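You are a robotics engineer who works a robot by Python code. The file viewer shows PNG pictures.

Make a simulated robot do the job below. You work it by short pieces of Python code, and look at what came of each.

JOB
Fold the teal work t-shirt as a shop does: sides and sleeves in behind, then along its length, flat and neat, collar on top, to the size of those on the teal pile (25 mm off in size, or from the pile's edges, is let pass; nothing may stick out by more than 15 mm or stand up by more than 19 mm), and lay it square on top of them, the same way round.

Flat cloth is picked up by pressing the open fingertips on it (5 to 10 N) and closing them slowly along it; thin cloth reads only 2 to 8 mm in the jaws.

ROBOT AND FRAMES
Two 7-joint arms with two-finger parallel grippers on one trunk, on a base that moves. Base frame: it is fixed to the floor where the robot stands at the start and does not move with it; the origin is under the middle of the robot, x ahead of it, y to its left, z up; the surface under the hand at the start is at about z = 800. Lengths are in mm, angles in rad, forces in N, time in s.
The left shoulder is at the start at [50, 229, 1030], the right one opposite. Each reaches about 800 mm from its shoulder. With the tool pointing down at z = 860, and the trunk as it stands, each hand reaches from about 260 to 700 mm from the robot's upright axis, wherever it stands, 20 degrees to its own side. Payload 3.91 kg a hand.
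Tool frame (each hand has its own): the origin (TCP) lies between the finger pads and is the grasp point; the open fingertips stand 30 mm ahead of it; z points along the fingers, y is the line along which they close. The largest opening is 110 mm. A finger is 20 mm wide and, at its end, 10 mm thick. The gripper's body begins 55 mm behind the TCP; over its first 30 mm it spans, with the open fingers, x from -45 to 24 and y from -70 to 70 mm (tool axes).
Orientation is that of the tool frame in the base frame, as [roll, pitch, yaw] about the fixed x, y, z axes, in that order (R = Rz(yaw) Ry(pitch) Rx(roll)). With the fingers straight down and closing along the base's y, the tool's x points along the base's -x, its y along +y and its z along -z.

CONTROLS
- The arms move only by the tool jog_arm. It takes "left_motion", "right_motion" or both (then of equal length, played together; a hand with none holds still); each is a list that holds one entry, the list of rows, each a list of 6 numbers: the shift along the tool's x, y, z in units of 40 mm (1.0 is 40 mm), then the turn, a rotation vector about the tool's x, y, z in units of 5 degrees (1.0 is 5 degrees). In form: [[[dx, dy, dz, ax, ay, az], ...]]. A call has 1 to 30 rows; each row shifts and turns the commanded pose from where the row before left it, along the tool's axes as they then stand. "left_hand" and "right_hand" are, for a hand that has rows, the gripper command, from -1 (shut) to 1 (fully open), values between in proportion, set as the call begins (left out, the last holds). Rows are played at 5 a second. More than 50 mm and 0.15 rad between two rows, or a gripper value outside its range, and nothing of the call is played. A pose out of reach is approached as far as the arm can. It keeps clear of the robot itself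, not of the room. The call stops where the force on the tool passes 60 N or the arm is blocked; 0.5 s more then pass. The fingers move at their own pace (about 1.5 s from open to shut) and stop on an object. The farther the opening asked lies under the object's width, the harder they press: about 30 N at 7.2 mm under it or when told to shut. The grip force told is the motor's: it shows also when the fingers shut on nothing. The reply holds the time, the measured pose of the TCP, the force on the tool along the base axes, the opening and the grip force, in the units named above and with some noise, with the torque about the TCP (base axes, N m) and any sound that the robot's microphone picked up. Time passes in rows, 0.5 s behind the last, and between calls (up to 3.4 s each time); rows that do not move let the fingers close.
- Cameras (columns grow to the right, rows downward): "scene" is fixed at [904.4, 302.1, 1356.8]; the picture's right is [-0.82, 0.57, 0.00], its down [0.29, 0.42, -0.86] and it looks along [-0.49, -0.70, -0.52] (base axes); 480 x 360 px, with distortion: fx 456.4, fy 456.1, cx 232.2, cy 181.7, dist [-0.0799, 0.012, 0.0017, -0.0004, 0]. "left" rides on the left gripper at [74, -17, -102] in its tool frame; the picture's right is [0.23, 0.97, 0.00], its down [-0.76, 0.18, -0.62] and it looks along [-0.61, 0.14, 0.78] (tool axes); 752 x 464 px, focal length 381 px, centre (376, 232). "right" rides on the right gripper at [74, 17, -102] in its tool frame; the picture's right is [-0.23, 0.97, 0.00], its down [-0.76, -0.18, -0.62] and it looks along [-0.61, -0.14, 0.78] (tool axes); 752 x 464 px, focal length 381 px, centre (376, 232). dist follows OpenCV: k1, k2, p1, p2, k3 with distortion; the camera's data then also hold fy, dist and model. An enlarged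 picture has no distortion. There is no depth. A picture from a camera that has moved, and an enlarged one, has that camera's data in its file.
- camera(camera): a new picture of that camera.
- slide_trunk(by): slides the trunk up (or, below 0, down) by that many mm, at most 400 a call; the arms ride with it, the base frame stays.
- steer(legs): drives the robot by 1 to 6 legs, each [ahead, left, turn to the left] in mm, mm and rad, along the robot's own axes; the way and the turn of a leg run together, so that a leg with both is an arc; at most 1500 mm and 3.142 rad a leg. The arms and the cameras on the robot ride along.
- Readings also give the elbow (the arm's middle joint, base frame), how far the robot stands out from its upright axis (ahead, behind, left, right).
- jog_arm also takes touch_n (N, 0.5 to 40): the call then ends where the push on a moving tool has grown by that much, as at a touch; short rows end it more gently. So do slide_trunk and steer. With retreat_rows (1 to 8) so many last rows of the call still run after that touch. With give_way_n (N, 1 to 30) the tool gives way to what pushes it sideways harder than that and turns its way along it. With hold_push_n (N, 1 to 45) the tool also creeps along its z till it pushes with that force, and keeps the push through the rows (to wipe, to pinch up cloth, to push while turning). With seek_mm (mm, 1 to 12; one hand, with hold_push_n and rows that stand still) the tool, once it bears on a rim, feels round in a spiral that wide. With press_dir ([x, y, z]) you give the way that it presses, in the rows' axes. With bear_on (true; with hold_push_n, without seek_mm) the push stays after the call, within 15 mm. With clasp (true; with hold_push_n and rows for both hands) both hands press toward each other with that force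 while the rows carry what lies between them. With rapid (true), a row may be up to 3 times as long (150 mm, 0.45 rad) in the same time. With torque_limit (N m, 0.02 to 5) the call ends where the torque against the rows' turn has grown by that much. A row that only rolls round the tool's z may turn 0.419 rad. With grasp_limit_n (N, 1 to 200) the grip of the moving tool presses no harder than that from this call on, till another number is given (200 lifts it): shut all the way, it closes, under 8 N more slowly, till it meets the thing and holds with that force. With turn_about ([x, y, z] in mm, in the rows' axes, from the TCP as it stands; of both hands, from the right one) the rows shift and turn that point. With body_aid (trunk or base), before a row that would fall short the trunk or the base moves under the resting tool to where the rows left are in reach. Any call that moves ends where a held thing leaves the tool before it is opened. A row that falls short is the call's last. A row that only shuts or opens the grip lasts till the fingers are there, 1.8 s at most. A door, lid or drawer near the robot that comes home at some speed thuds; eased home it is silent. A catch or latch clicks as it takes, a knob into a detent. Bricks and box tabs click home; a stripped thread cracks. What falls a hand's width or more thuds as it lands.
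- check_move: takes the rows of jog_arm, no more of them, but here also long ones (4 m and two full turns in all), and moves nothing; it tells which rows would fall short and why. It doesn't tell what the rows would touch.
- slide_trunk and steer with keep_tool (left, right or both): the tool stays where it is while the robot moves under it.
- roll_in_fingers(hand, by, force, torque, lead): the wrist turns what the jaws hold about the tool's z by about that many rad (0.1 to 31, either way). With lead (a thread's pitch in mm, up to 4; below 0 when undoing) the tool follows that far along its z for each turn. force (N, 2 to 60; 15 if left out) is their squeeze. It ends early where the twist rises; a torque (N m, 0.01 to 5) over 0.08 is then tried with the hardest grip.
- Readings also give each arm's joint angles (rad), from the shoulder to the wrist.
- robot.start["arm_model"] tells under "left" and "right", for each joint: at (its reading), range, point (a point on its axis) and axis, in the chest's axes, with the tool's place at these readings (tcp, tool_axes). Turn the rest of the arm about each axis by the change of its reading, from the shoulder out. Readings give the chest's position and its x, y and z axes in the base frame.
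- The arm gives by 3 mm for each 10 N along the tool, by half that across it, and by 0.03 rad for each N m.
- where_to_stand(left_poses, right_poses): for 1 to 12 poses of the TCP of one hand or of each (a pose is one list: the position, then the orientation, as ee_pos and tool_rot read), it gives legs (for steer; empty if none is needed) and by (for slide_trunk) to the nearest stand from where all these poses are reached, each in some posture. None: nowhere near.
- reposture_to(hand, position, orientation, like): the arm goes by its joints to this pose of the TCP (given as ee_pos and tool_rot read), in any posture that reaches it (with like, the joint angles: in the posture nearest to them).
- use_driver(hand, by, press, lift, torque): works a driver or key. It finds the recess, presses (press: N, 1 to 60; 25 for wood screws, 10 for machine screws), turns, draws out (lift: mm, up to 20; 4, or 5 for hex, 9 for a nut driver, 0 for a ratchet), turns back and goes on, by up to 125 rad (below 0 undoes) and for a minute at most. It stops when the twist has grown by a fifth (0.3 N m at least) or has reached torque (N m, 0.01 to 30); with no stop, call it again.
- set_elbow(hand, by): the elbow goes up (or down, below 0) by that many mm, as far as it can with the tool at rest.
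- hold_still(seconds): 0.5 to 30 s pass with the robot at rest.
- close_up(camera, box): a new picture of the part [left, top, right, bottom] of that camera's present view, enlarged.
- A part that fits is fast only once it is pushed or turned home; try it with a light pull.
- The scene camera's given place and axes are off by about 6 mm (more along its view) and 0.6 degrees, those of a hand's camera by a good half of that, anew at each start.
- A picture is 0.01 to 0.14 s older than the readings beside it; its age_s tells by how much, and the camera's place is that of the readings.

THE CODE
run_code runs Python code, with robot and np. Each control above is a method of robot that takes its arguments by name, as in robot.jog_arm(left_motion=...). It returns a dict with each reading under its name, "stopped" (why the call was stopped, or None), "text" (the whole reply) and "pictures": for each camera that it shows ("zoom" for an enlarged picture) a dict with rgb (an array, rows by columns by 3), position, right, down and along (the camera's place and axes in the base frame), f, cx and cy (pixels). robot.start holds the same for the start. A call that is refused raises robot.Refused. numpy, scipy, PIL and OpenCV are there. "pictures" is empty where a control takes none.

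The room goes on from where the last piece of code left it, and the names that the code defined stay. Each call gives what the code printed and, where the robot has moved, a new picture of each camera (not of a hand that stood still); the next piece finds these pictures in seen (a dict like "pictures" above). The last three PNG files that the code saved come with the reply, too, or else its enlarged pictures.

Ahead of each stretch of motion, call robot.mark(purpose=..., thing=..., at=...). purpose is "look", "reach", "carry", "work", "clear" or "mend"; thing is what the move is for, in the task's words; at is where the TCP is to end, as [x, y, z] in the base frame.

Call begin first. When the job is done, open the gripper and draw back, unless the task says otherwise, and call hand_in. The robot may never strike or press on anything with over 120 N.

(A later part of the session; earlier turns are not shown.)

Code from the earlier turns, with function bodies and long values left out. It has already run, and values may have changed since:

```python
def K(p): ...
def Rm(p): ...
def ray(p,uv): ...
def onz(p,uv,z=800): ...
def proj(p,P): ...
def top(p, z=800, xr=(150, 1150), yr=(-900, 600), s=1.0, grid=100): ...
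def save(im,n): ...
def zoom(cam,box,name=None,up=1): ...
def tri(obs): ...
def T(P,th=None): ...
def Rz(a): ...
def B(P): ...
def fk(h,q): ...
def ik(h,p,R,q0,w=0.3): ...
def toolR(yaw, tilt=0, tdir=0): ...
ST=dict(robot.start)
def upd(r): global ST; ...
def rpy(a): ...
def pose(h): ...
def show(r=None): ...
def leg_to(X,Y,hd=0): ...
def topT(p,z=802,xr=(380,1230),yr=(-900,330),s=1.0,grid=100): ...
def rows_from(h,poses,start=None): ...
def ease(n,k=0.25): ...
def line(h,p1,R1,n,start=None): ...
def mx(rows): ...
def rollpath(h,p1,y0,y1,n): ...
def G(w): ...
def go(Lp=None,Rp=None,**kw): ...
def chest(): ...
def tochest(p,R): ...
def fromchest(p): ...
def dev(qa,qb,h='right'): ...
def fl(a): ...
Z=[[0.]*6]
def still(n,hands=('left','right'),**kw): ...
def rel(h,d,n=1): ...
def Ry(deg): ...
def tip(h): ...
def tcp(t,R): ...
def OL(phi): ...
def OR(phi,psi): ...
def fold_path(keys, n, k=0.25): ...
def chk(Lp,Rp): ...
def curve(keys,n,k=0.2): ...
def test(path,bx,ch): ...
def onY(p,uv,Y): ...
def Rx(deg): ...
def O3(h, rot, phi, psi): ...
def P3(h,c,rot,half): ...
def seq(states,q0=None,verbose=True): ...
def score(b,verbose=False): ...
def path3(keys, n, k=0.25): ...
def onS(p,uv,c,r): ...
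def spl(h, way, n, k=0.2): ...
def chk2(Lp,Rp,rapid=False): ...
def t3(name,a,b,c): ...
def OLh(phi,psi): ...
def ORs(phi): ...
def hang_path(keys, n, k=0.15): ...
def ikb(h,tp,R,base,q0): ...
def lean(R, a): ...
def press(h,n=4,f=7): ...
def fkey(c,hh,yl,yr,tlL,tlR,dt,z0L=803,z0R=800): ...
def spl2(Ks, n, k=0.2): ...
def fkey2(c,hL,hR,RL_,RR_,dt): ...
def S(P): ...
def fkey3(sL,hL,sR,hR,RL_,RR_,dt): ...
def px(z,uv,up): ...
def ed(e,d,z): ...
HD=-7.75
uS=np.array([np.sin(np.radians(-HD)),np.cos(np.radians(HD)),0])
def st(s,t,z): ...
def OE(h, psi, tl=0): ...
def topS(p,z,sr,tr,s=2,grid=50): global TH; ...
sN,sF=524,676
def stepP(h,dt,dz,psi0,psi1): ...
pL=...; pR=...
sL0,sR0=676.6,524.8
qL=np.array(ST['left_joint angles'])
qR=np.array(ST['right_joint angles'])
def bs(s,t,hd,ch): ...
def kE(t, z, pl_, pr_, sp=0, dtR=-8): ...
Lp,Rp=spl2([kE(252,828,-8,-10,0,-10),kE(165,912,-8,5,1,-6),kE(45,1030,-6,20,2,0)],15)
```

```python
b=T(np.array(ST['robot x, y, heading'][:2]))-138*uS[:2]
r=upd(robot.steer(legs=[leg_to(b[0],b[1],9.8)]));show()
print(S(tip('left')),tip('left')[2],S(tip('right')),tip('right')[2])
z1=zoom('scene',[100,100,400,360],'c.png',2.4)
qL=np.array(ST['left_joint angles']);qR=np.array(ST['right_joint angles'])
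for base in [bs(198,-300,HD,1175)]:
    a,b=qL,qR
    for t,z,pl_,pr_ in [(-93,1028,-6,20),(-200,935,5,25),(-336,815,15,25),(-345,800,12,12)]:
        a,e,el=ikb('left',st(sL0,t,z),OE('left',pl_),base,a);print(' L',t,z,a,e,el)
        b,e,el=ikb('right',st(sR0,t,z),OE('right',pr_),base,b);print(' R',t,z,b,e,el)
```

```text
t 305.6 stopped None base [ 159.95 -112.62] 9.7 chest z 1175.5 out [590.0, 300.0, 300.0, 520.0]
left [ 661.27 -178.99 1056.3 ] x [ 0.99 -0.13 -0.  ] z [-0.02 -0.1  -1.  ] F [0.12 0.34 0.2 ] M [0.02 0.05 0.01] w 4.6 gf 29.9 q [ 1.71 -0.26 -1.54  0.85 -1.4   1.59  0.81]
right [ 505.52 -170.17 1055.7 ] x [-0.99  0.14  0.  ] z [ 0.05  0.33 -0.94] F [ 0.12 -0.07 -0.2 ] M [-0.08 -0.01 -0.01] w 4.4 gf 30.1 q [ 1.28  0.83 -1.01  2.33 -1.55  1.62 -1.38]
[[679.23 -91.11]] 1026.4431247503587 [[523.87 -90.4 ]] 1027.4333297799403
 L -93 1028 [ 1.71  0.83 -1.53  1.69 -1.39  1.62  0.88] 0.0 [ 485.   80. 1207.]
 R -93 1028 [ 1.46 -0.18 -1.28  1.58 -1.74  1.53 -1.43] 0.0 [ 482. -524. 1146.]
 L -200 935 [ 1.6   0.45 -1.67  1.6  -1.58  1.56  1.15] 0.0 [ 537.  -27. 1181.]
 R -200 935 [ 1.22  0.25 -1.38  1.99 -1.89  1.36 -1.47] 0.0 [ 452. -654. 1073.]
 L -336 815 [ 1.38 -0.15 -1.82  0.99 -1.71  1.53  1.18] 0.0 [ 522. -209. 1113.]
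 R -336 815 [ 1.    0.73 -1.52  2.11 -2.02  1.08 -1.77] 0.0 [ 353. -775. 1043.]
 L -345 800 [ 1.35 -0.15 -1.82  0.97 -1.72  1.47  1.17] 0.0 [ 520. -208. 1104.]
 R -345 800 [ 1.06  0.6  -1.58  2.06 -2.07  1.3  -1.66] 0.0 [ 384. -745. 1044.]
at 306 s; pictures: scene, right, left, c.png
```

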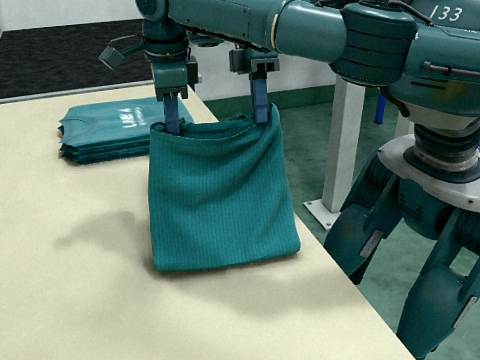

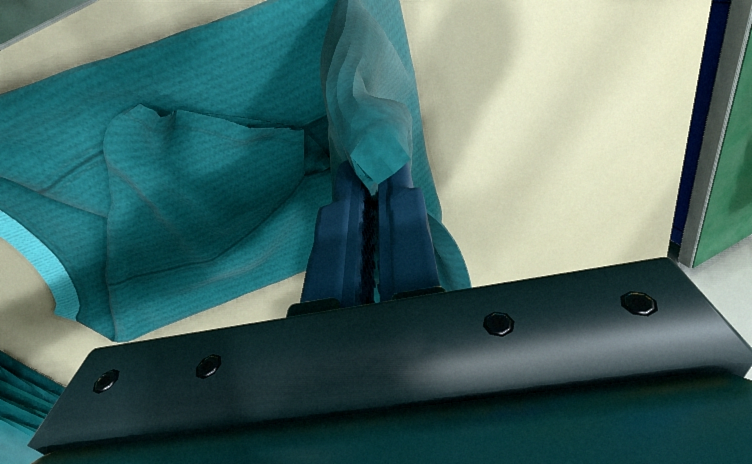

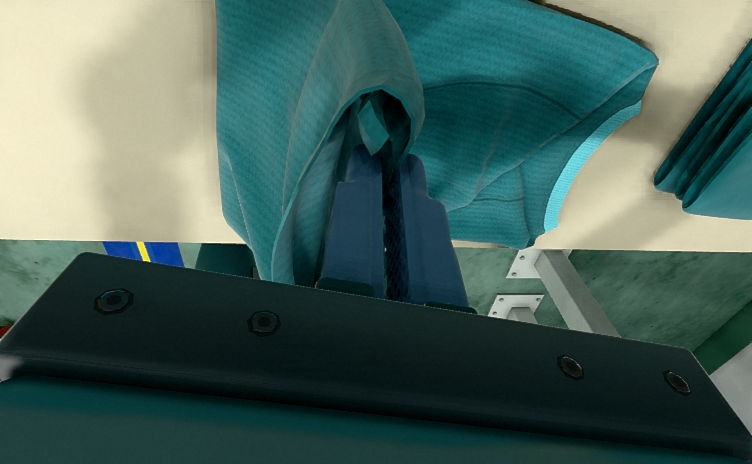

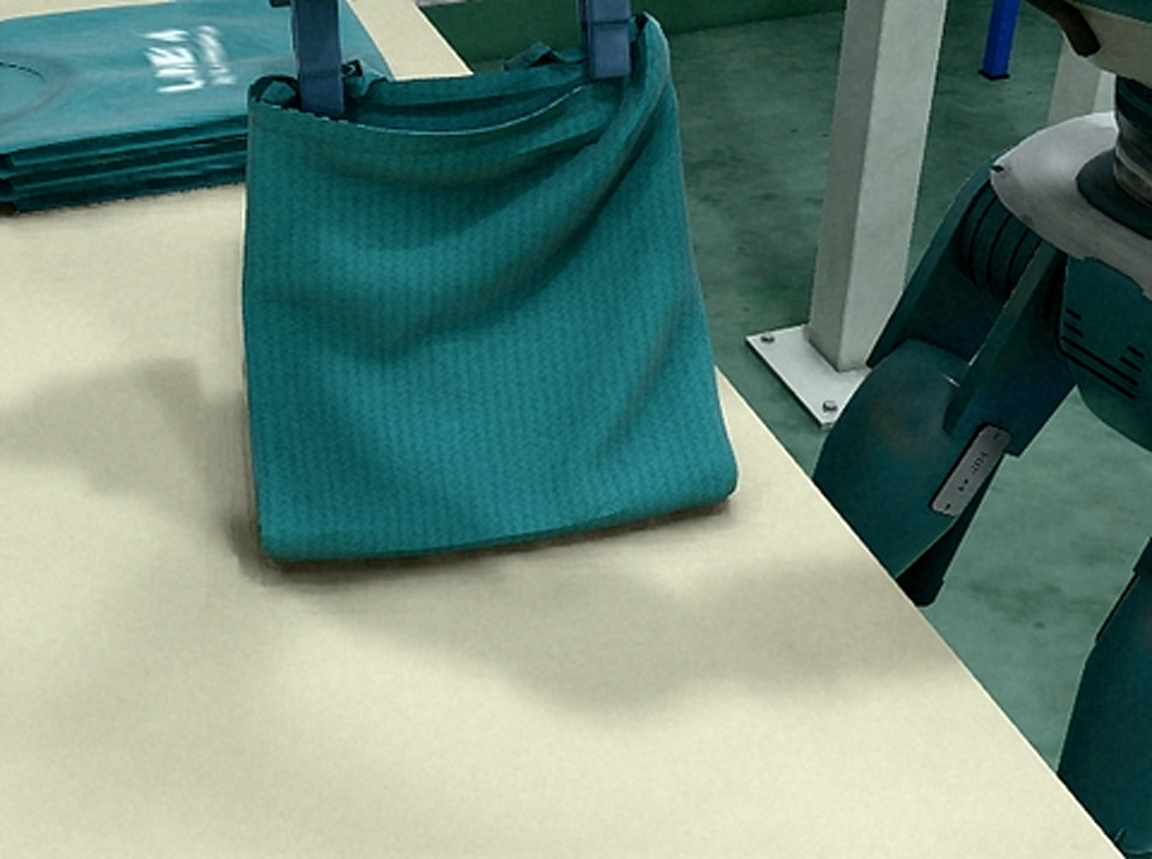

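```python
pl=seen['left'];pr=seen['right'];ps=seen['scene']
save(np.hstack([topS(pl,812,(420,800),(-480,60),1.5),topS(pr,812,(420,800),(-480,60),1.5)]),'a.png')
print('fold, left cam',S(T(onz(pl,[[217,10],[218,120],[224,215]],815))))
print('fold, right cam',S(T(onz(pr,[[402,10],[420,110],[441,210]],815))))
print('fold, scene',S(T(onz(ps,[[155,271],[225,267],[299,252]],803))))
print('neck tips L',S(T(onz(pl,[[641,112],[557,226]],807))),'corners',S(T(onz(pl,[[658,63],[534,243]],820))))
print('neck tips R',S(T(onz(pr,[[72,320]],807))),'corner',S(T(onz(pr,[[113,341]],820))))
b=bs(198,-300,HD,1175)
r=upd(robot.steer(legs=[leg_to(b[0],b[1],HD)],keep_tool='both'));show()
print(S(tip('left')),tip('left')[2],S(tip('right')),tip('right')[2])
```

```text
fold, left cam [[677.13  13.68]
 [587.53  14.7 ]
 [478.78  10.69]]
fold, right cam [[507.55  14.03]
 [596.04  15.28]
 [722.08  20.75]]
fold, scene [[725.86  -3.31]
 [601.79  12.43]
 [457.75   1.37]]
neck tips L [[ 672.65 -391.71]
 [ 520.39 -384.65]] corners [[ 718.99 -363.35]
 [ 498.99 -357.47]]
neck tips R [[ 678.21 -380.03]] corner [[ 712.37 -358.61]]
t 311.7 stopped None base [ 150.32 -326.76] -7.1 chest z 1175.6 out [580.0, 300.0, 510.0, 300.0]
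left [ 661.04 -170.58 1055.9 ] x [ 0.99 -0.13 -0.01] z [-0.02 -0.1  -1.  ] F [0.24 0.27 0.5 ] M [0.06 0.04 0.  ] w 4.6 gf 30.1 q [ 1.69  0.83 -1.52  1.67 -1.41  1.64  0.85]
right [ 505.1  -162.63 1055.3 ] x [-0.99  0.13 -0.  ] z [ 0.05  0.33 -0.94] F [ 0.15 -0.17 -0.3 ] M [-0.04 -0.    0.  ] w 4.4 gf 30.1 q [ 1.46 -0.21 -1.29  1.54 -1.74  1.53 -1.43]
[[677.77 -82.8 ]] 1026.0439607459311 [[522.45 -83.01]] 1027.0234215155247
at 312 s; pictures: scene, right, left, a.png
```

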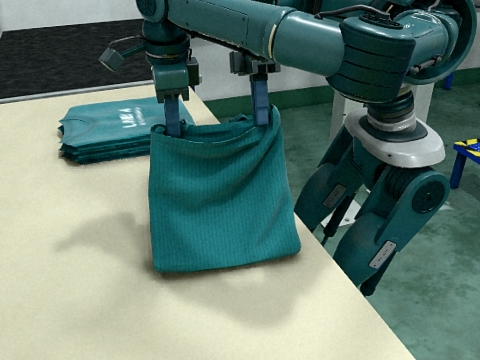

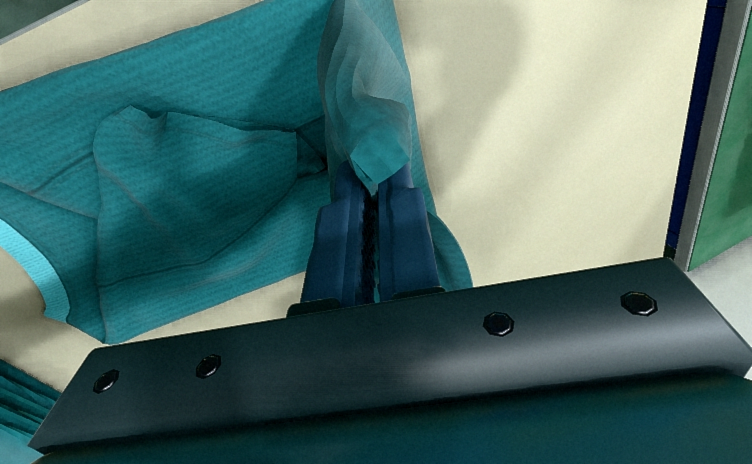

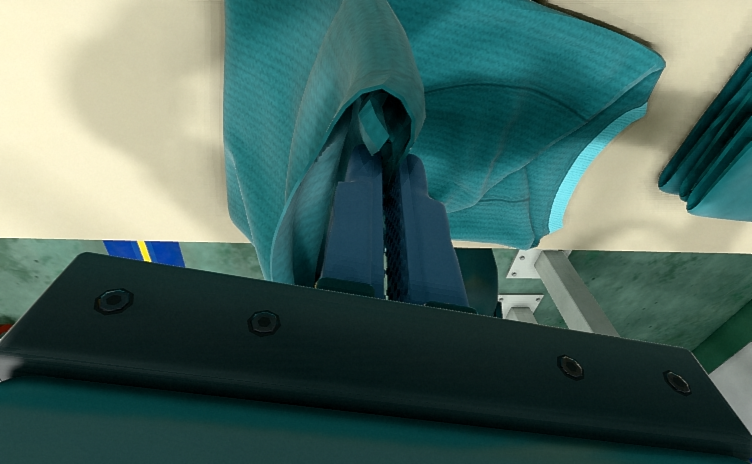

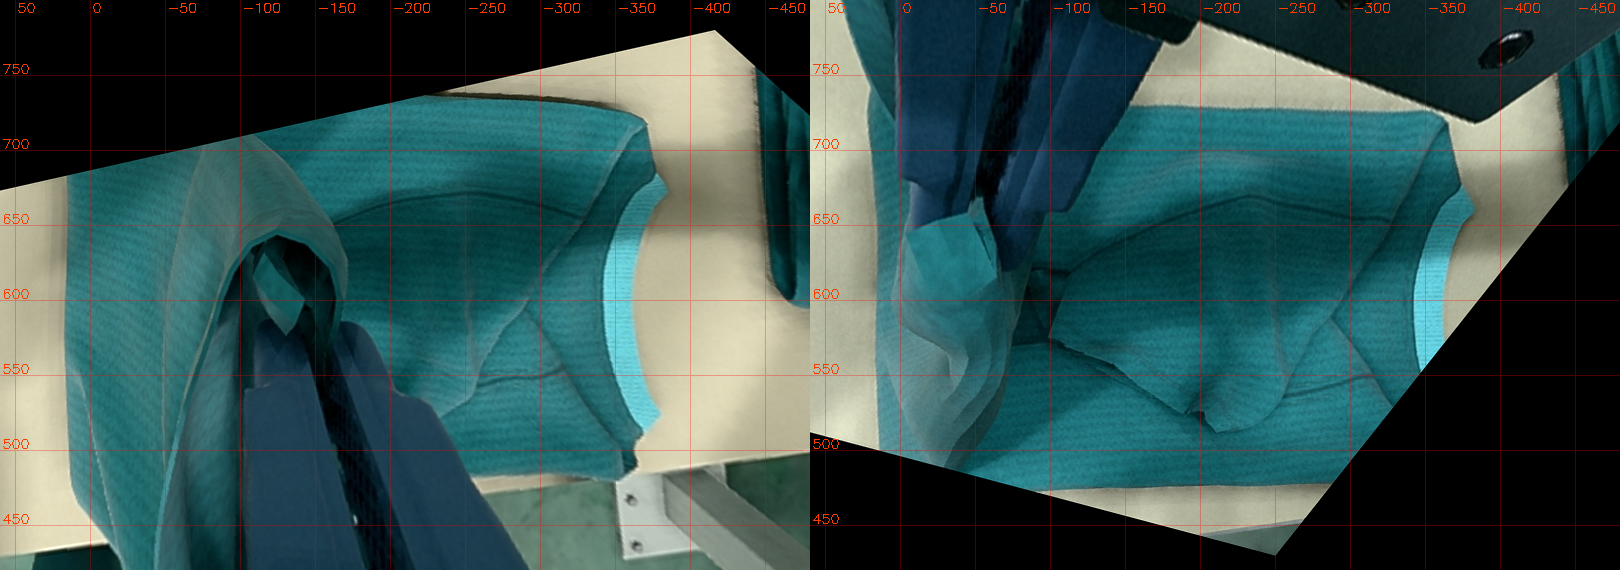

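```python
Lp,Rp=spl2([kE(-180,1022,2,22,2,2)],7)
if chk2(Lp,Rp): go(Lp,Rp)
pl=robot.camera(camera='left')['pictures']['left'];pr=robot.camera(camera='right')['pictures']['right']
save(np.hstack([topS(pl,812,(420,800),(-480,60),1.5),topS(pr,812,(420,800),(-480,60),1.5)]),'a.png')
z1=zoom('scene',[100,100,400,360],'c.png',2.4)
save(topS(z1,804,(420,800),(-300,100),1.5),'b.png')
```

```text
[(16.8, 0.022), (16.0, 0.007)] every row is in reach
t 313.6 stopped None base [ 150.35 -326.86] -7.1 chest z 1175.6 out [580.0, 300.0, 420.0, 310.0]
left [ 647.65 -271.1  1051.7 ] x [ 0.99 -0.13  0.  ] z [ 0.01  0.03 -1.  ] F [0.68 0.18 0.5 ] M [0.04 0.1  0.02] w 4.6 gf 29.6 q [ 1.71  0.52 -1.56  1.61 -1.46  1.68  1.09]
right [ 492.77 -257.71 1050.  ] x [-0.99  0.13  0.  ] z [ 0.05  0.37 -0.93] F [-0.12  0.07 -0.4 ] M [-0.06 -0.04 -0.01] w 4.4 gf 29.8 q [ 1.4   0.11 -1.25  1.89 -1.71  1.53 -1.4 ]
at 314 s; pictures: scene, right, left, a.png, c.png, b.png
```

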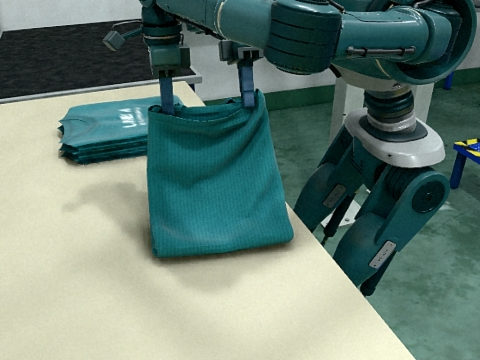

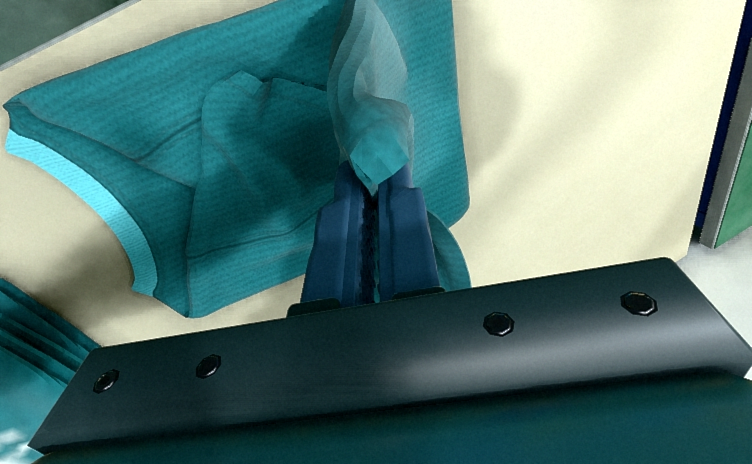

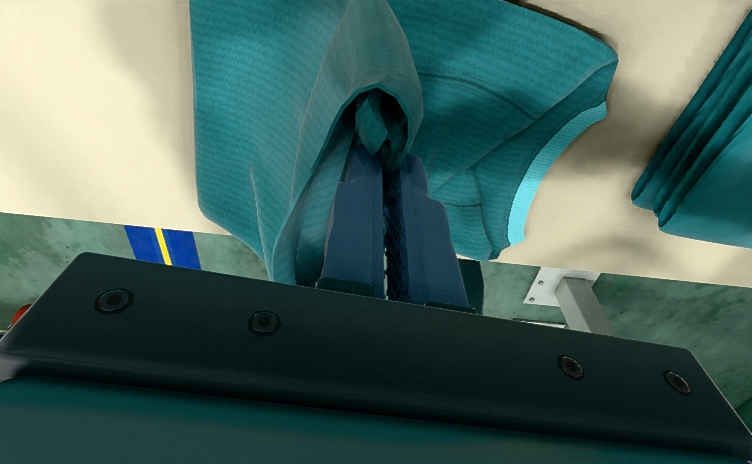

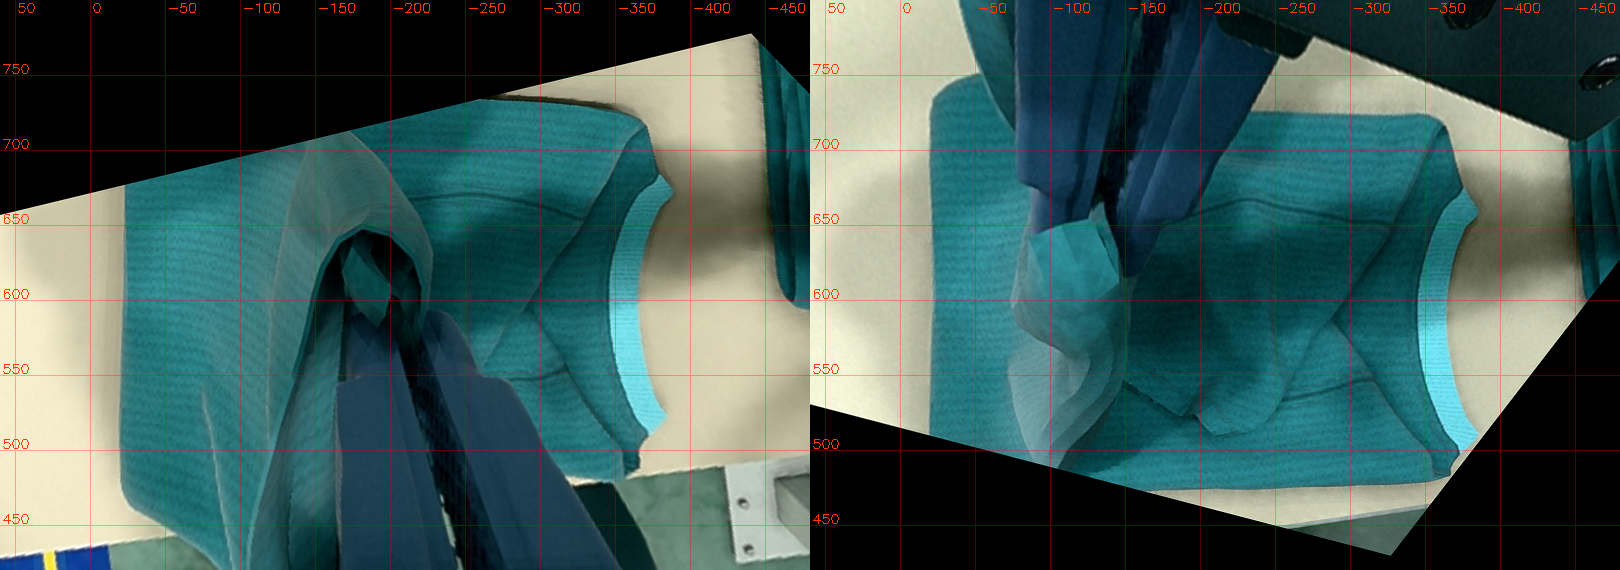

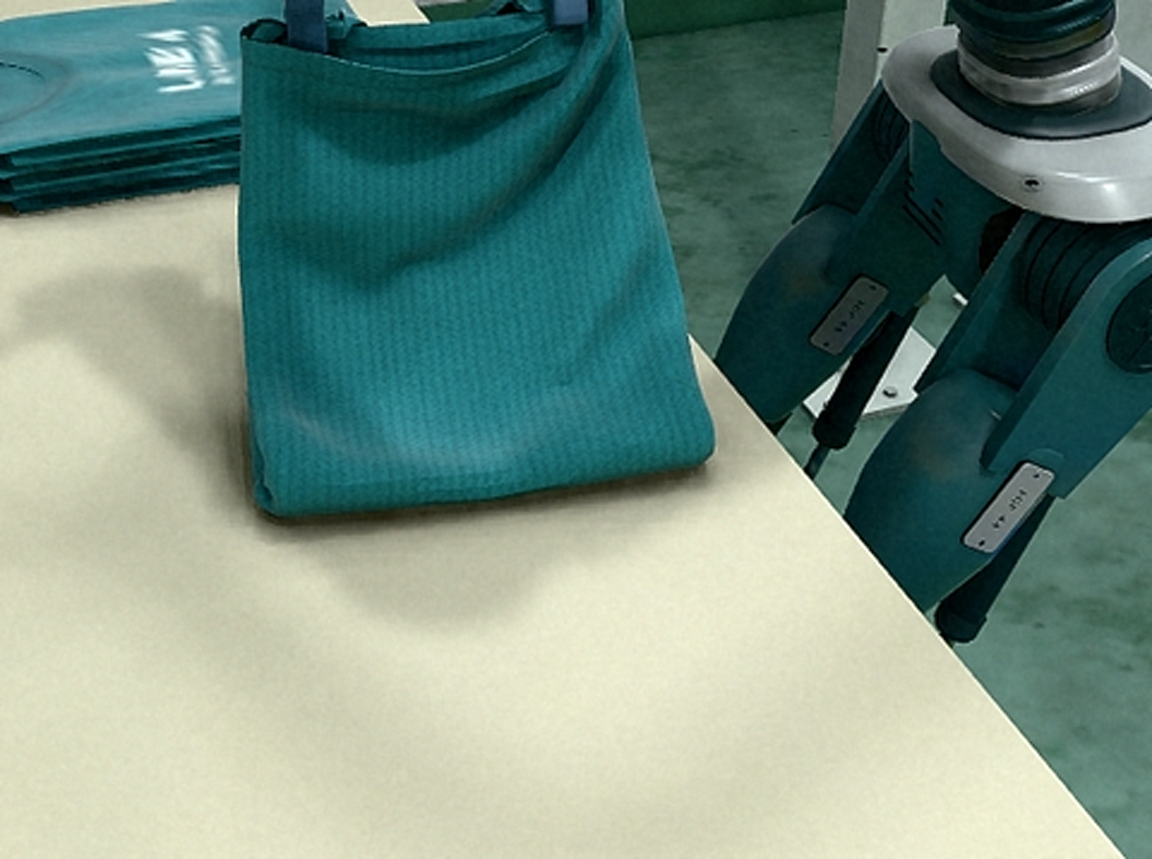

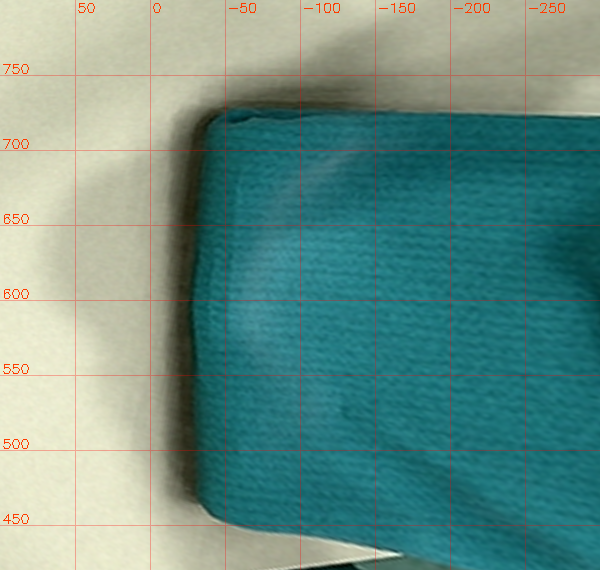

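```python
Lp,Rp=spl2([kE(-215,1008,5,24,2,3),kE(-250,968,8,25,2,4),kE(-285,920,12,25,2,5),kE(-318,858,15,25,2,6)],13)
if chk2(Lp,Rp): go(Lp,Rp)
pl=robot.camera(camera='left')['pictures']['left'];pr=robot.camera(camera='right')['pictures']['right']
save(np.hstack([topS(pl,815,(420,800),(-480,60),1.5),topS(pr,815,(420,800),(-480,60),1.5)]),'a.png')
z1=zoom('scene',[120,120,320,280],'c.png',2.4)
save(topS(z1,804,(420,800),(-480,60),1.5),'b.png')
```

```text
[(21.1, 0.028), (20.6, 0.019)] every row is in reach
t 317.3 stopped None base [ 150.35 -326.86] -7.1 chest z 1175.6 out [580.0, 300.0, 300.0, 470.0]
left [ 627.85 -413.28  886.6 ] x [ 0.99 -0.14  0.  ] z [ 0.04  0.26 -0.97] F [0.53 0.34 0.9 ] M [-0.04  0.07  0.02] w 4.4 gf 30.3 q [ 1.47 -0.07 -1.79  1.12 -1.67  1.58  1.2 ]
right [ 473.87 -392.22  884.1 ] x [-0.99  0.14  0.  ] z [ 0.06  0.42 -0.91] F [-0.03  0.1   0.  ] M [-0.08  0.01  0.  ] w 4.4 gf 30.0 q [ 1.01  0.65 -1.41  2.16 -1.99  1.22 -1.69]
at 317 s; pictures: scene, right, left, a.png, c.png, b.png
```

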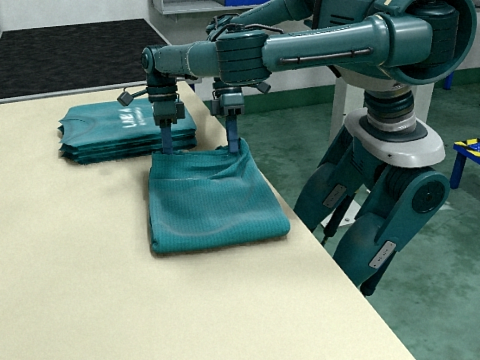

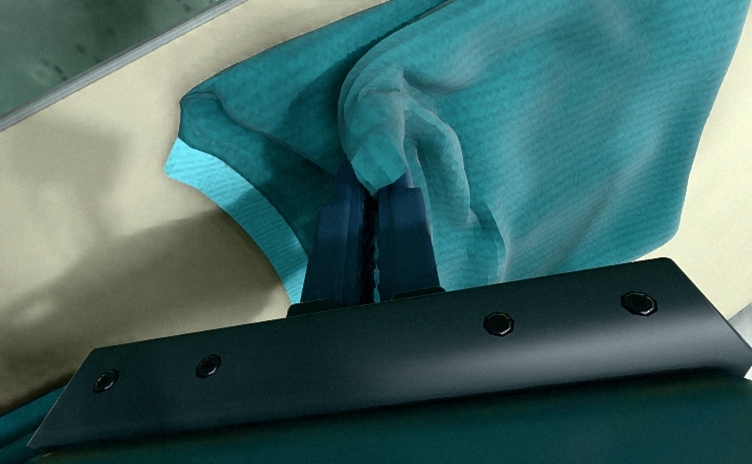

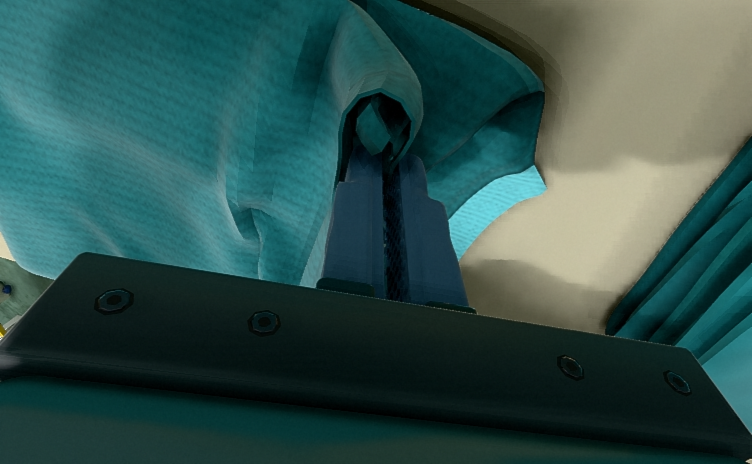

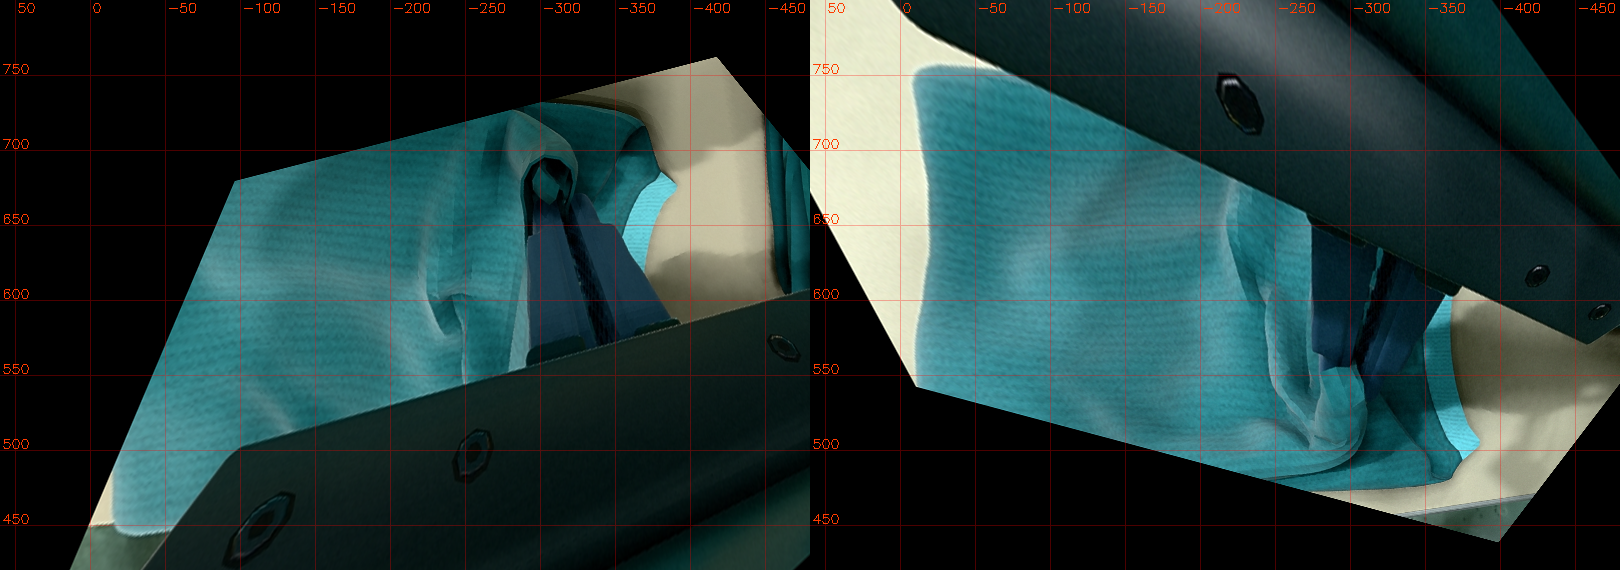

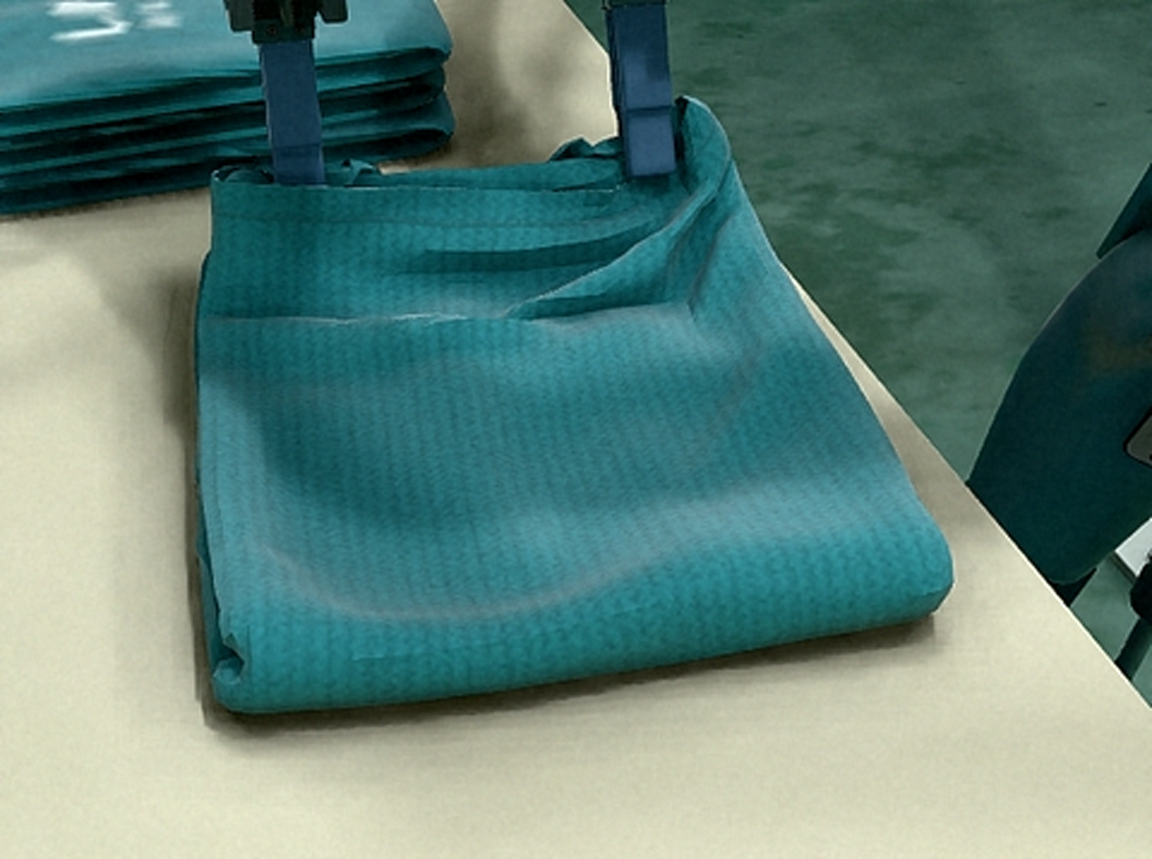

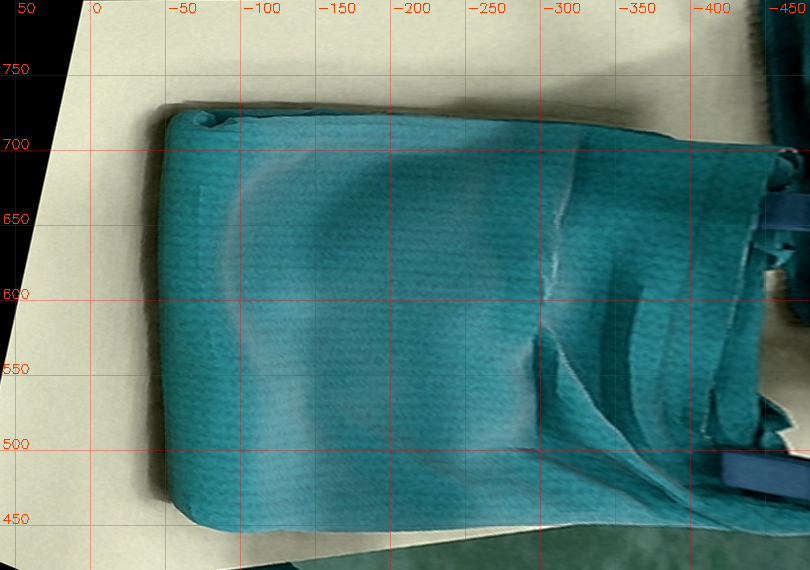

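```python
Lp,Rp=spl2([kE(-332,838,18,28,2,6),kE(-339,824,20,30,2,6)],5)
if chk2(Lp,Rp): go(Lp,Rp)
robot.mark(purpose='clear',thing='hem of the teal t-shirt',at=fl(B(st(sL0,-352,890))))
still(2,left_hand=G(26),right_hand=G(26))
Lp,Rp=spl2([kE(-352,840,18,28,2,6),kE(-350,866,10,14,8,2)],5)
if chk2(Lp,Rp): go(Lp,Rp,left_hand=G(50),right_hand=G(50))
pl=robot.camera(camera='left')['pictures']['left'];pr=robot.camera(camera='right')['pictures']['right']
save(np.hstack([topS(pl,815,(420,800),(-480,60),1.5),topS(pr,815,(420,800),(-480,60),1.5)]),'a.png')
z1=zoom('scene',[120,120,320,280],'c.png',2.4)
```

```text
[(9.9, 0.021), (9.8, 0.021)] every row is in reach
t 318.8 stopped None base [ 150.35 -326.86] -7.1 chest z 1175.6 out [580.0, 300.0, 300.0, 500.0]
left [ 625.35 -437.81  852.6 ] x [ 0.99 -0.14  0.  ] z [ 0.05  0.34 -0.94] F [0.31 0.39 0.9 ] M [-0.01  0.05  0.03] w 4.4 gf 30.2 q [ 1.39 -0.25 -1.85  0.86 -1.7   1.6   1.14]
right [ 470.72 -415.05  849.9 ] x [-0.99  0.14 -0.  ] z [ 0.07  0.5  -0.87] F [0.07 0.12 0.1 ] M [-0.03 -0.01  0.  ] w 4.4 gf 29.7 q [ 0.91  0.78 -1.42  2.14 -2.01  1.03 -1.84]
t 324.2 stopped None base [ 150.35 -326.86] -7.1 chest z 1175.6 out [580.0, 300.0, 300.0, 500.0]
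left [ 625.18 -437.95  852.5 ] x [ 0.99 -0.13  0.  ] z [ 0.05  0.34 -0.94] F [0.53 0.34 0.6 ] M [-0.    0.05  0.03] w 25.5 gf 0.2 q [ 1.39 -0.25 -1.85  0.85 -1.7   1.6   1.14]
right [ 470.6  -414.98  849.9 ] x [-0.99  0.14 -0.  ] z [ 0.07  0.5  -0.87] F [ 0.1   0.03 -0.2 ] M [-0.01  0.01  0.01] w 26.4 gf 0.1 q [ 0.91  0.78 -1.42  2.14 -2.01  1.03 -1.84]
[(13.7, 0.043), (14.3, 0.076)] every row is in reach
t 325.7 stopped None base [ 150.35 -326.86] -7.1 chest z 1175.6 out [590.0, 300.0, 300.0, 460.0]
left [ 630.87 -443.91  895.3 ] x [ 0.99 -0.14 -0.  ] z [ 0.02  0.17 -0.99] F [0.77 0.2  0.5 ] M [0.05 0.1  0.02] w 50.5 gf 0.1 q [ 1.46 -0.12 -1.74  1.03 -1.65  1.54  1.16]
right [ 465.04 -422.21  895.4 ] x [-0.99  0.14 -0.  ] z [ 0.04  0.24 -0.97] F [-0.15  0.17  0.3 ] M [-0.05 -0.    0.01] w 50.3 gf 0.0 q [ 1.1   0.65 -1.43  2.2  -1.96  1.42 -1.63]
at 326 s; pictures: scene, right, left, a.png, c.png
```

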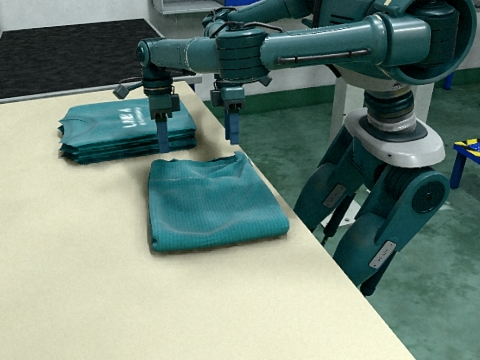

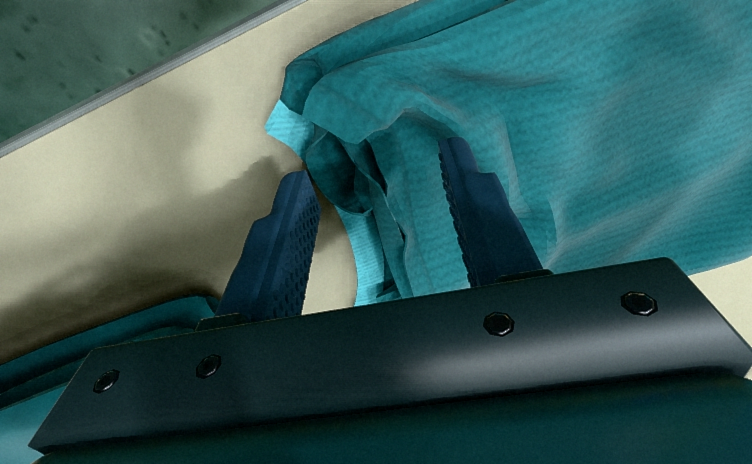

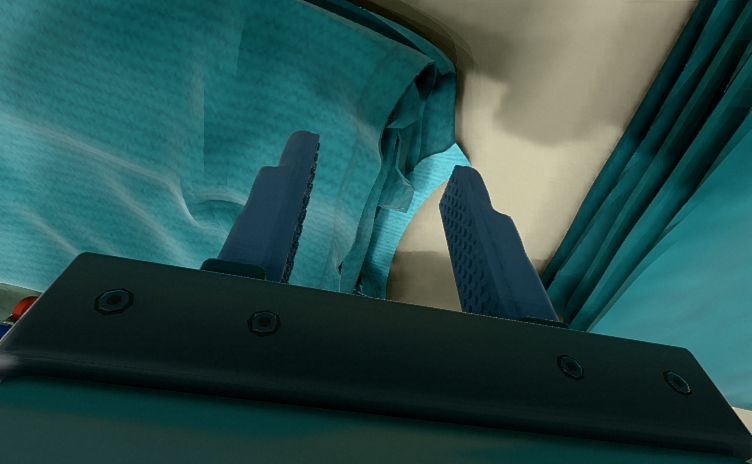

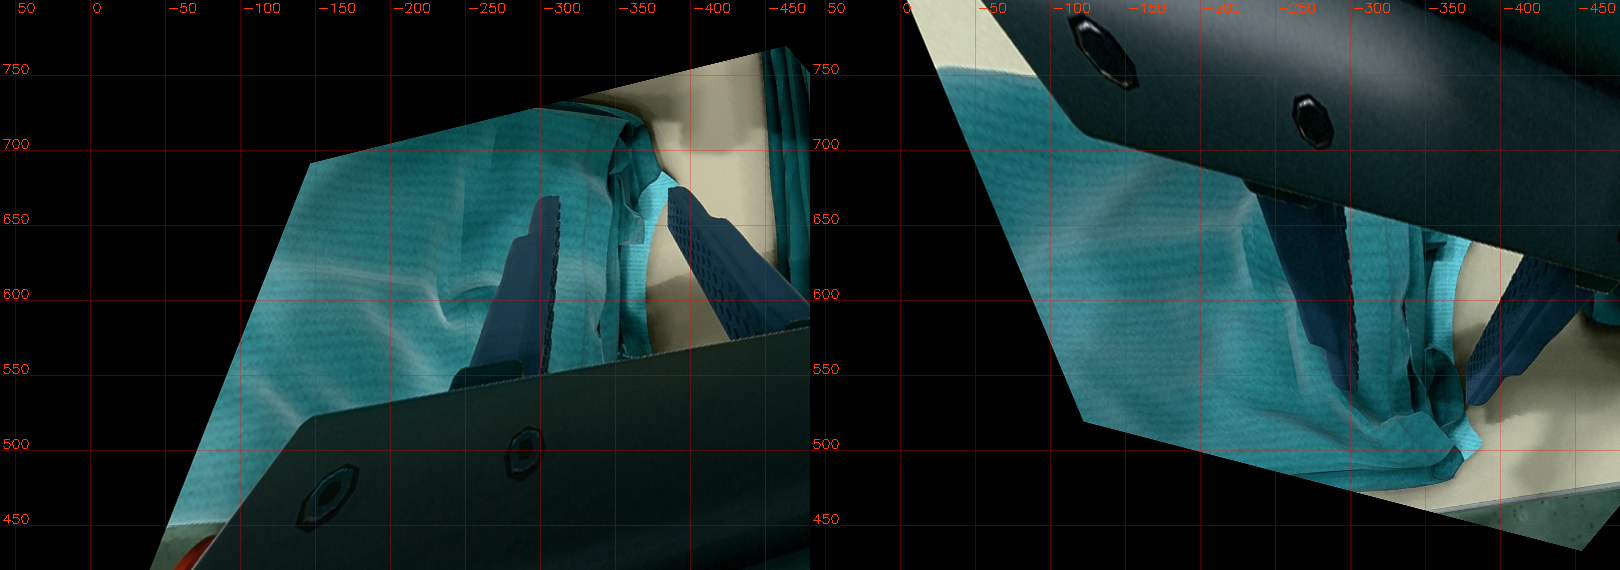

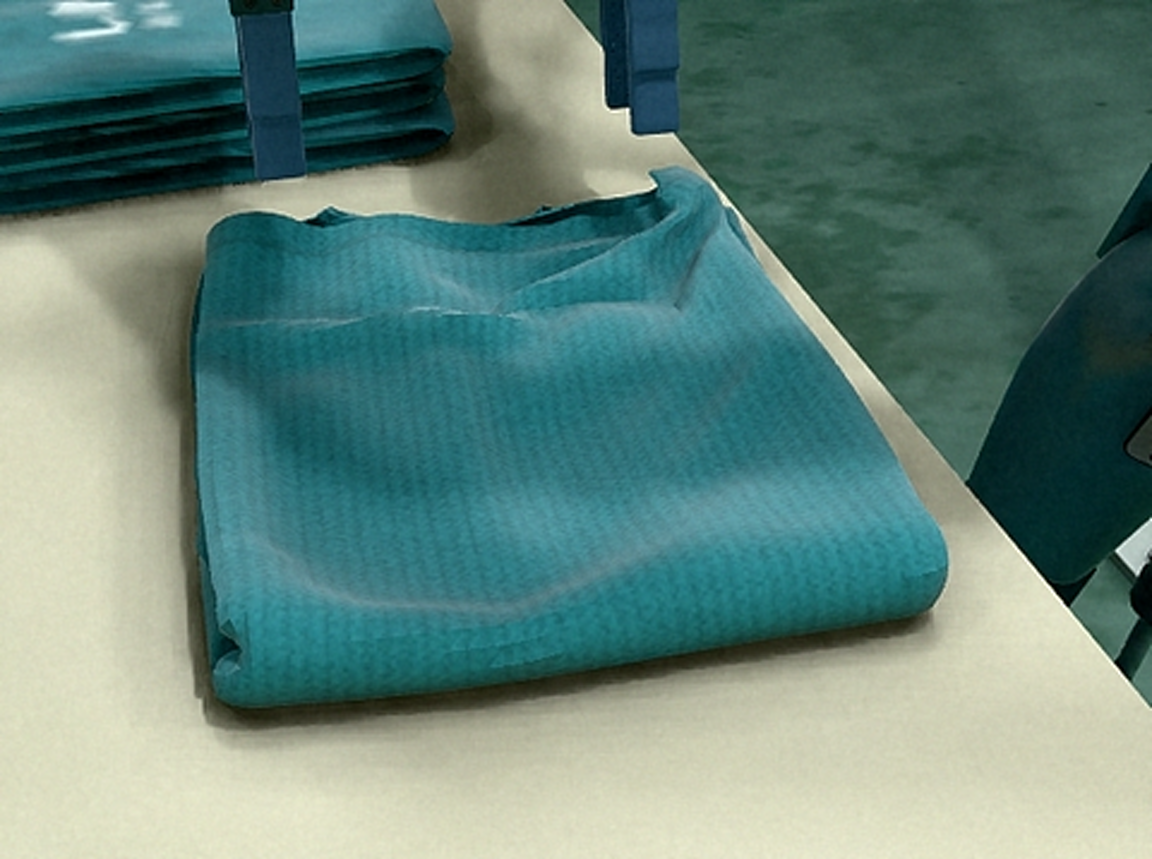

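```python
ps=seen['scene']
print('posts on floor',T(onz(ps,[[343,225],[372,218],[305,203],[395,200]],0)))
def OC(rot,psi,tl=0):
    # both hands alike: rot is the pair's heading (far hand's side), psi>0 fingers point toward the fold; tl leans fingers toward the far hand's side
    return Rz(np.radians(rot))@Ry(-tl)@toolR(0,psi,90)
def PC(h,c,rot,half): return np.array(c,float)+Rz(np.radians(rot))@np.array([half if h=='right' else -half,0,0])
qL=np.array([1.3,0.6,-1.5,2.1,-1.7,1.6,1.0]);qR=np.array([1.3,0.3,-1.5,1.3,-1.7,1.4,1.0])
c0=st(602,-350,800)
def run(states):
    q={'left':qL,'right':qR}
    for base,c,rot,psi in states:
        for h in ('left','right'):
            q[h],e,el=ikb(h,PC(h,c,rot,92),OC(rot,psi),base,q[h]);print(h[0],np.round(base),np.round(c),rot,psi,q[h],e,el)
b0=(150,-327,-7,1175);b1=bs(200,-375,HD,1175)
run([(b0,c0,HD,12)])
run([(b1,c0,HD,12),(b1,st(602,-325,950),HD,0),((b1[0],b1[1],HD,1300),st(602,-325,1100),HD,0),((b1[0],b1[1],HD,1300),[545,-420,1180],-45,-15),((b1[0],b1[1],HD,1300),[530,-440,1185],-97,-30),
     ((215,-682,0,1300),[520,-682,1170],-90,-30),((215,-682,0,1300),[620,-682,1100],-90,-20),((215,-682,0,1200),[620,-682,1100],-90,-20),((215,-682,0,1200),[790,-682,880],-90,0),((215,-682,0,1150),[790,-682,880],-90,10)])
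```

```text
posts on floor [[ -349.98 -1012.71     0.  ]
 [ -523.15 -1012.73     0.  ]
 [ -263.8  -1255.34     0.  ]
 [ -742.01 -1111.35     0.  ]]
l [ 150 -327   -7 1175] [ 549. -428.  800.] -7.75 12 [ 1.15 -0.02 -1.69  1.62 -1.98  1.7   1.67] 0.0 [ 504. -166. 1046.]
r [ 150 -327   -7 1175] [ 549. -428.  800.] -7.75 12 [ 1.2   0.41 -1.52  1.38 -1.77  1.24  0.97] 0.0 [ 429. -699. 1069.]
l [ 148. -399.   -8. 1175.] [ 549. -428.  800.] -7.75 12 [ 1.13  0.22 -1.68  1.87 -2.02  1.72  1.69] 0.0 [ 509. -167. 1043.]
r [ 148. -399.   -8. 1175.] [ 549. -428.  800.] -7.75 12 [ 1.2   0.2  -1.54  1.26 -1.8   1.24  1.05] 0.0 [ 445. -714. 1065.]
l [ 148. -399.   -8. 1175.] [ 553. -403.  950.] -7.75 0 [ 1.32  0.44 -1.35  2.19 -1.7   1.79  1.71] 0.0 [ 522. -103. 1106.]
r [ 148. -399.   -8. 1175.] [ 553. -403.  950.] -7.75 0 [ 1.5   0.03 -1.48  1.21 -1.67  1.63  1.17] 0.0 [ 475. -664. 1155.]
l [ 148. -399.   -8. 1300.] [ 553. -403. 1100.] -7.75 0 [ 1.36  0.43 -1.3   2.19 -1.63  1.83  1.72] 0.0 [ 525. -107. 1245.]
r [ 148. -399.   -8. 1300.] [ 553. -403. 1100.] -7.75 0 [ 1.54  0.03 -1.45  1.21 -1.64  1.67  1.17] 0.0 [ 475. -663. 1292.]
l [ 148. -399.   -8. 1300.] [ 545 -420 1180] -45 -15 [ 1.33  0.61 -0.96  2.11 -1.32  1.87  0.88] 0.0 [ 507.  -52. 1247.]
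r [ 148. -399.   -8. 1300.] [ 545 -420 1180] -45 -15 [ 1.71  0.09 -1.48  1.19 -1.42  1.98  1.78] 0.0 [ 470. -680. 1346.]
l [ 148. -399.   -8. 1300.] [ 530 -440 1185] -97 -30 [ 1.62  0.47 -1.4   1.54 -1.03  1.98 -0.34] 0.0 [ 527.  -94. 1318.]
r [ 148. -399.   -8. 1300.] [ 530 -440 1185] -97 -30 [ 1.72  0.41 -1.55  1.49 -0.96  1.9   2.75] 0.0 [ 438. -776. 1344.]
l [ 215 -682    0 1300] [ 520 -682 1170] -90 -30 [ 1.59  0.55 -1.4   1.87 -0.97  1.84 -0.13] 0.0 [ 540. -308. 1309.]
r [ 215 -682    0 1300] [ 520 -682 1170] -90 -30 [ 1.71  0.56 -1.54  1.87 -0.91  1.75  2.95] 0.0 [  536. -1059.  1339.]
l [ 215 -682    0 1300] [ 620 -682 1100] -90 -20 [ 1.54  0.48 -1.51  1.61 -1.27  1.76 -0.4 ] 0.0 [ 549. -328. 1293.]
r [ 215 -682    0 1300] [ 620 -682 1100] -90 -20 [ 1.64  0.48 -1.65  1.61 -1.19  1.67  2.71] 0.0 [  549. -1036.  1319.]
l [ 215 -682    0 1200] [ 620 -682 1100] -90 -20 [ 1.71  0.45 -1.42  1.55 -1.12  1.92 -0.36] 0.0 [ 549. -335. 1242.]
r [ 215 -682    0 1200] [ 620 -682 1100] -90 -20 [ 1.8   0.46 -1.55  1.55 -1.04  1.84  2.74] 0.0 [  544. -1031.  1266.]
l [ 215 -682    0 1200] [ 790 -682  880] -90 0 [ 1.44  0.25 -1.69  1.02 -1.6   1.38 -0.79] 0.0 [ 568. -396. 1159.]
r [ 215 -682    0 1200] [ 790 -682  880] -90 0 [ 1.5   0.24 -1.81  1.02 -1.5   1.32  2.35] 0.0 [ 570. -965. 1173.]
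l [ 215 -682    0 1150] [ 790 -682  880] -90 10 [ 1.53  0.37 -1.69  1.31 -1.71  1.34 -0.6 ] 0.0 [ 561. -361. 1137.]
r [ 215 -682    0 1150] [ 790 -682  880] -90 10 [ 1.61  0.35 -1.81  1.31 -1.62  1.26  2.55] 0.0 [  563. -1000.  1157.]
at 326 s; pictures: none, as the robot has not moved
```

```python
robot.mark(purpose='reach',thing='shoulders and hem of the folded teal t-shirt',at=fl(B(st(695,-356,832))))
def OS(yaw,psi): return Rz(np.radians(HD))@toolR(yaw,psi,90)
Ks=[((st(665,-270,885),OS(0,10)),(st(535,-405,895),OS(140,10))),
    ((st(595,-215,895),OS(0,10)),(st(600,-435,905),OS(92,8))),
    ((st(525,-270,885),OS(0,12)),(st(672,-405,895),OS(44,10))),
    ((st(510,-352,868),OS(0,12)),(st(695,-352,868),OS(0,12)))]
Lp,Rp=spl2(Ks,27,0.12)
if chk2(Lp,Rp): go(Lp,Rp,left_hand=G(64),right_hand=G(60))
pl=robot.camera(camera='left')['pictures']['left'];pr=robot.camera(camera='right')['pictures']['right']
save(np.hstack([topS(pl,805,(440,780),(-440,-220),3),topS(pr,805,(440,780),(-440,-220),3)]),'a.png')
```

```text
[(16.2, 0.005), (13.3, 0.128)] every row is in reach
t 331.5 stopped None base [ 150.35 -326.86] -7.1 chest z 1176.1 out [600.0, 300.0, 300.0, 410.0]
left [ 456.55 -424.11  897.9 ] x [ 0.99 -0.13  0.  ] z [ 0.03  0.21 -0.98] F [0.53 0.34 0.5 ] M [0.02 0.06 0.02] w 64.4 gf 0.0 q [ 1.47 -0.06 -1.77  1.71 -1.66  1.6   1.78]
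right [ 640.12 -447.7   895.9 ] x [ 0.99 -0.14 -0.01] z [ 0.02  0.21 -0.98] F [-0.85  0.5   1.5 ] M [-0.14 -0.1  -0.04] w 60.4 gf 0.1 q [ 1.08  0.4  -1.16  1.49 -1.91  1.55  0.97]
at 331 s; pictures: scene, right, left, a.png
```

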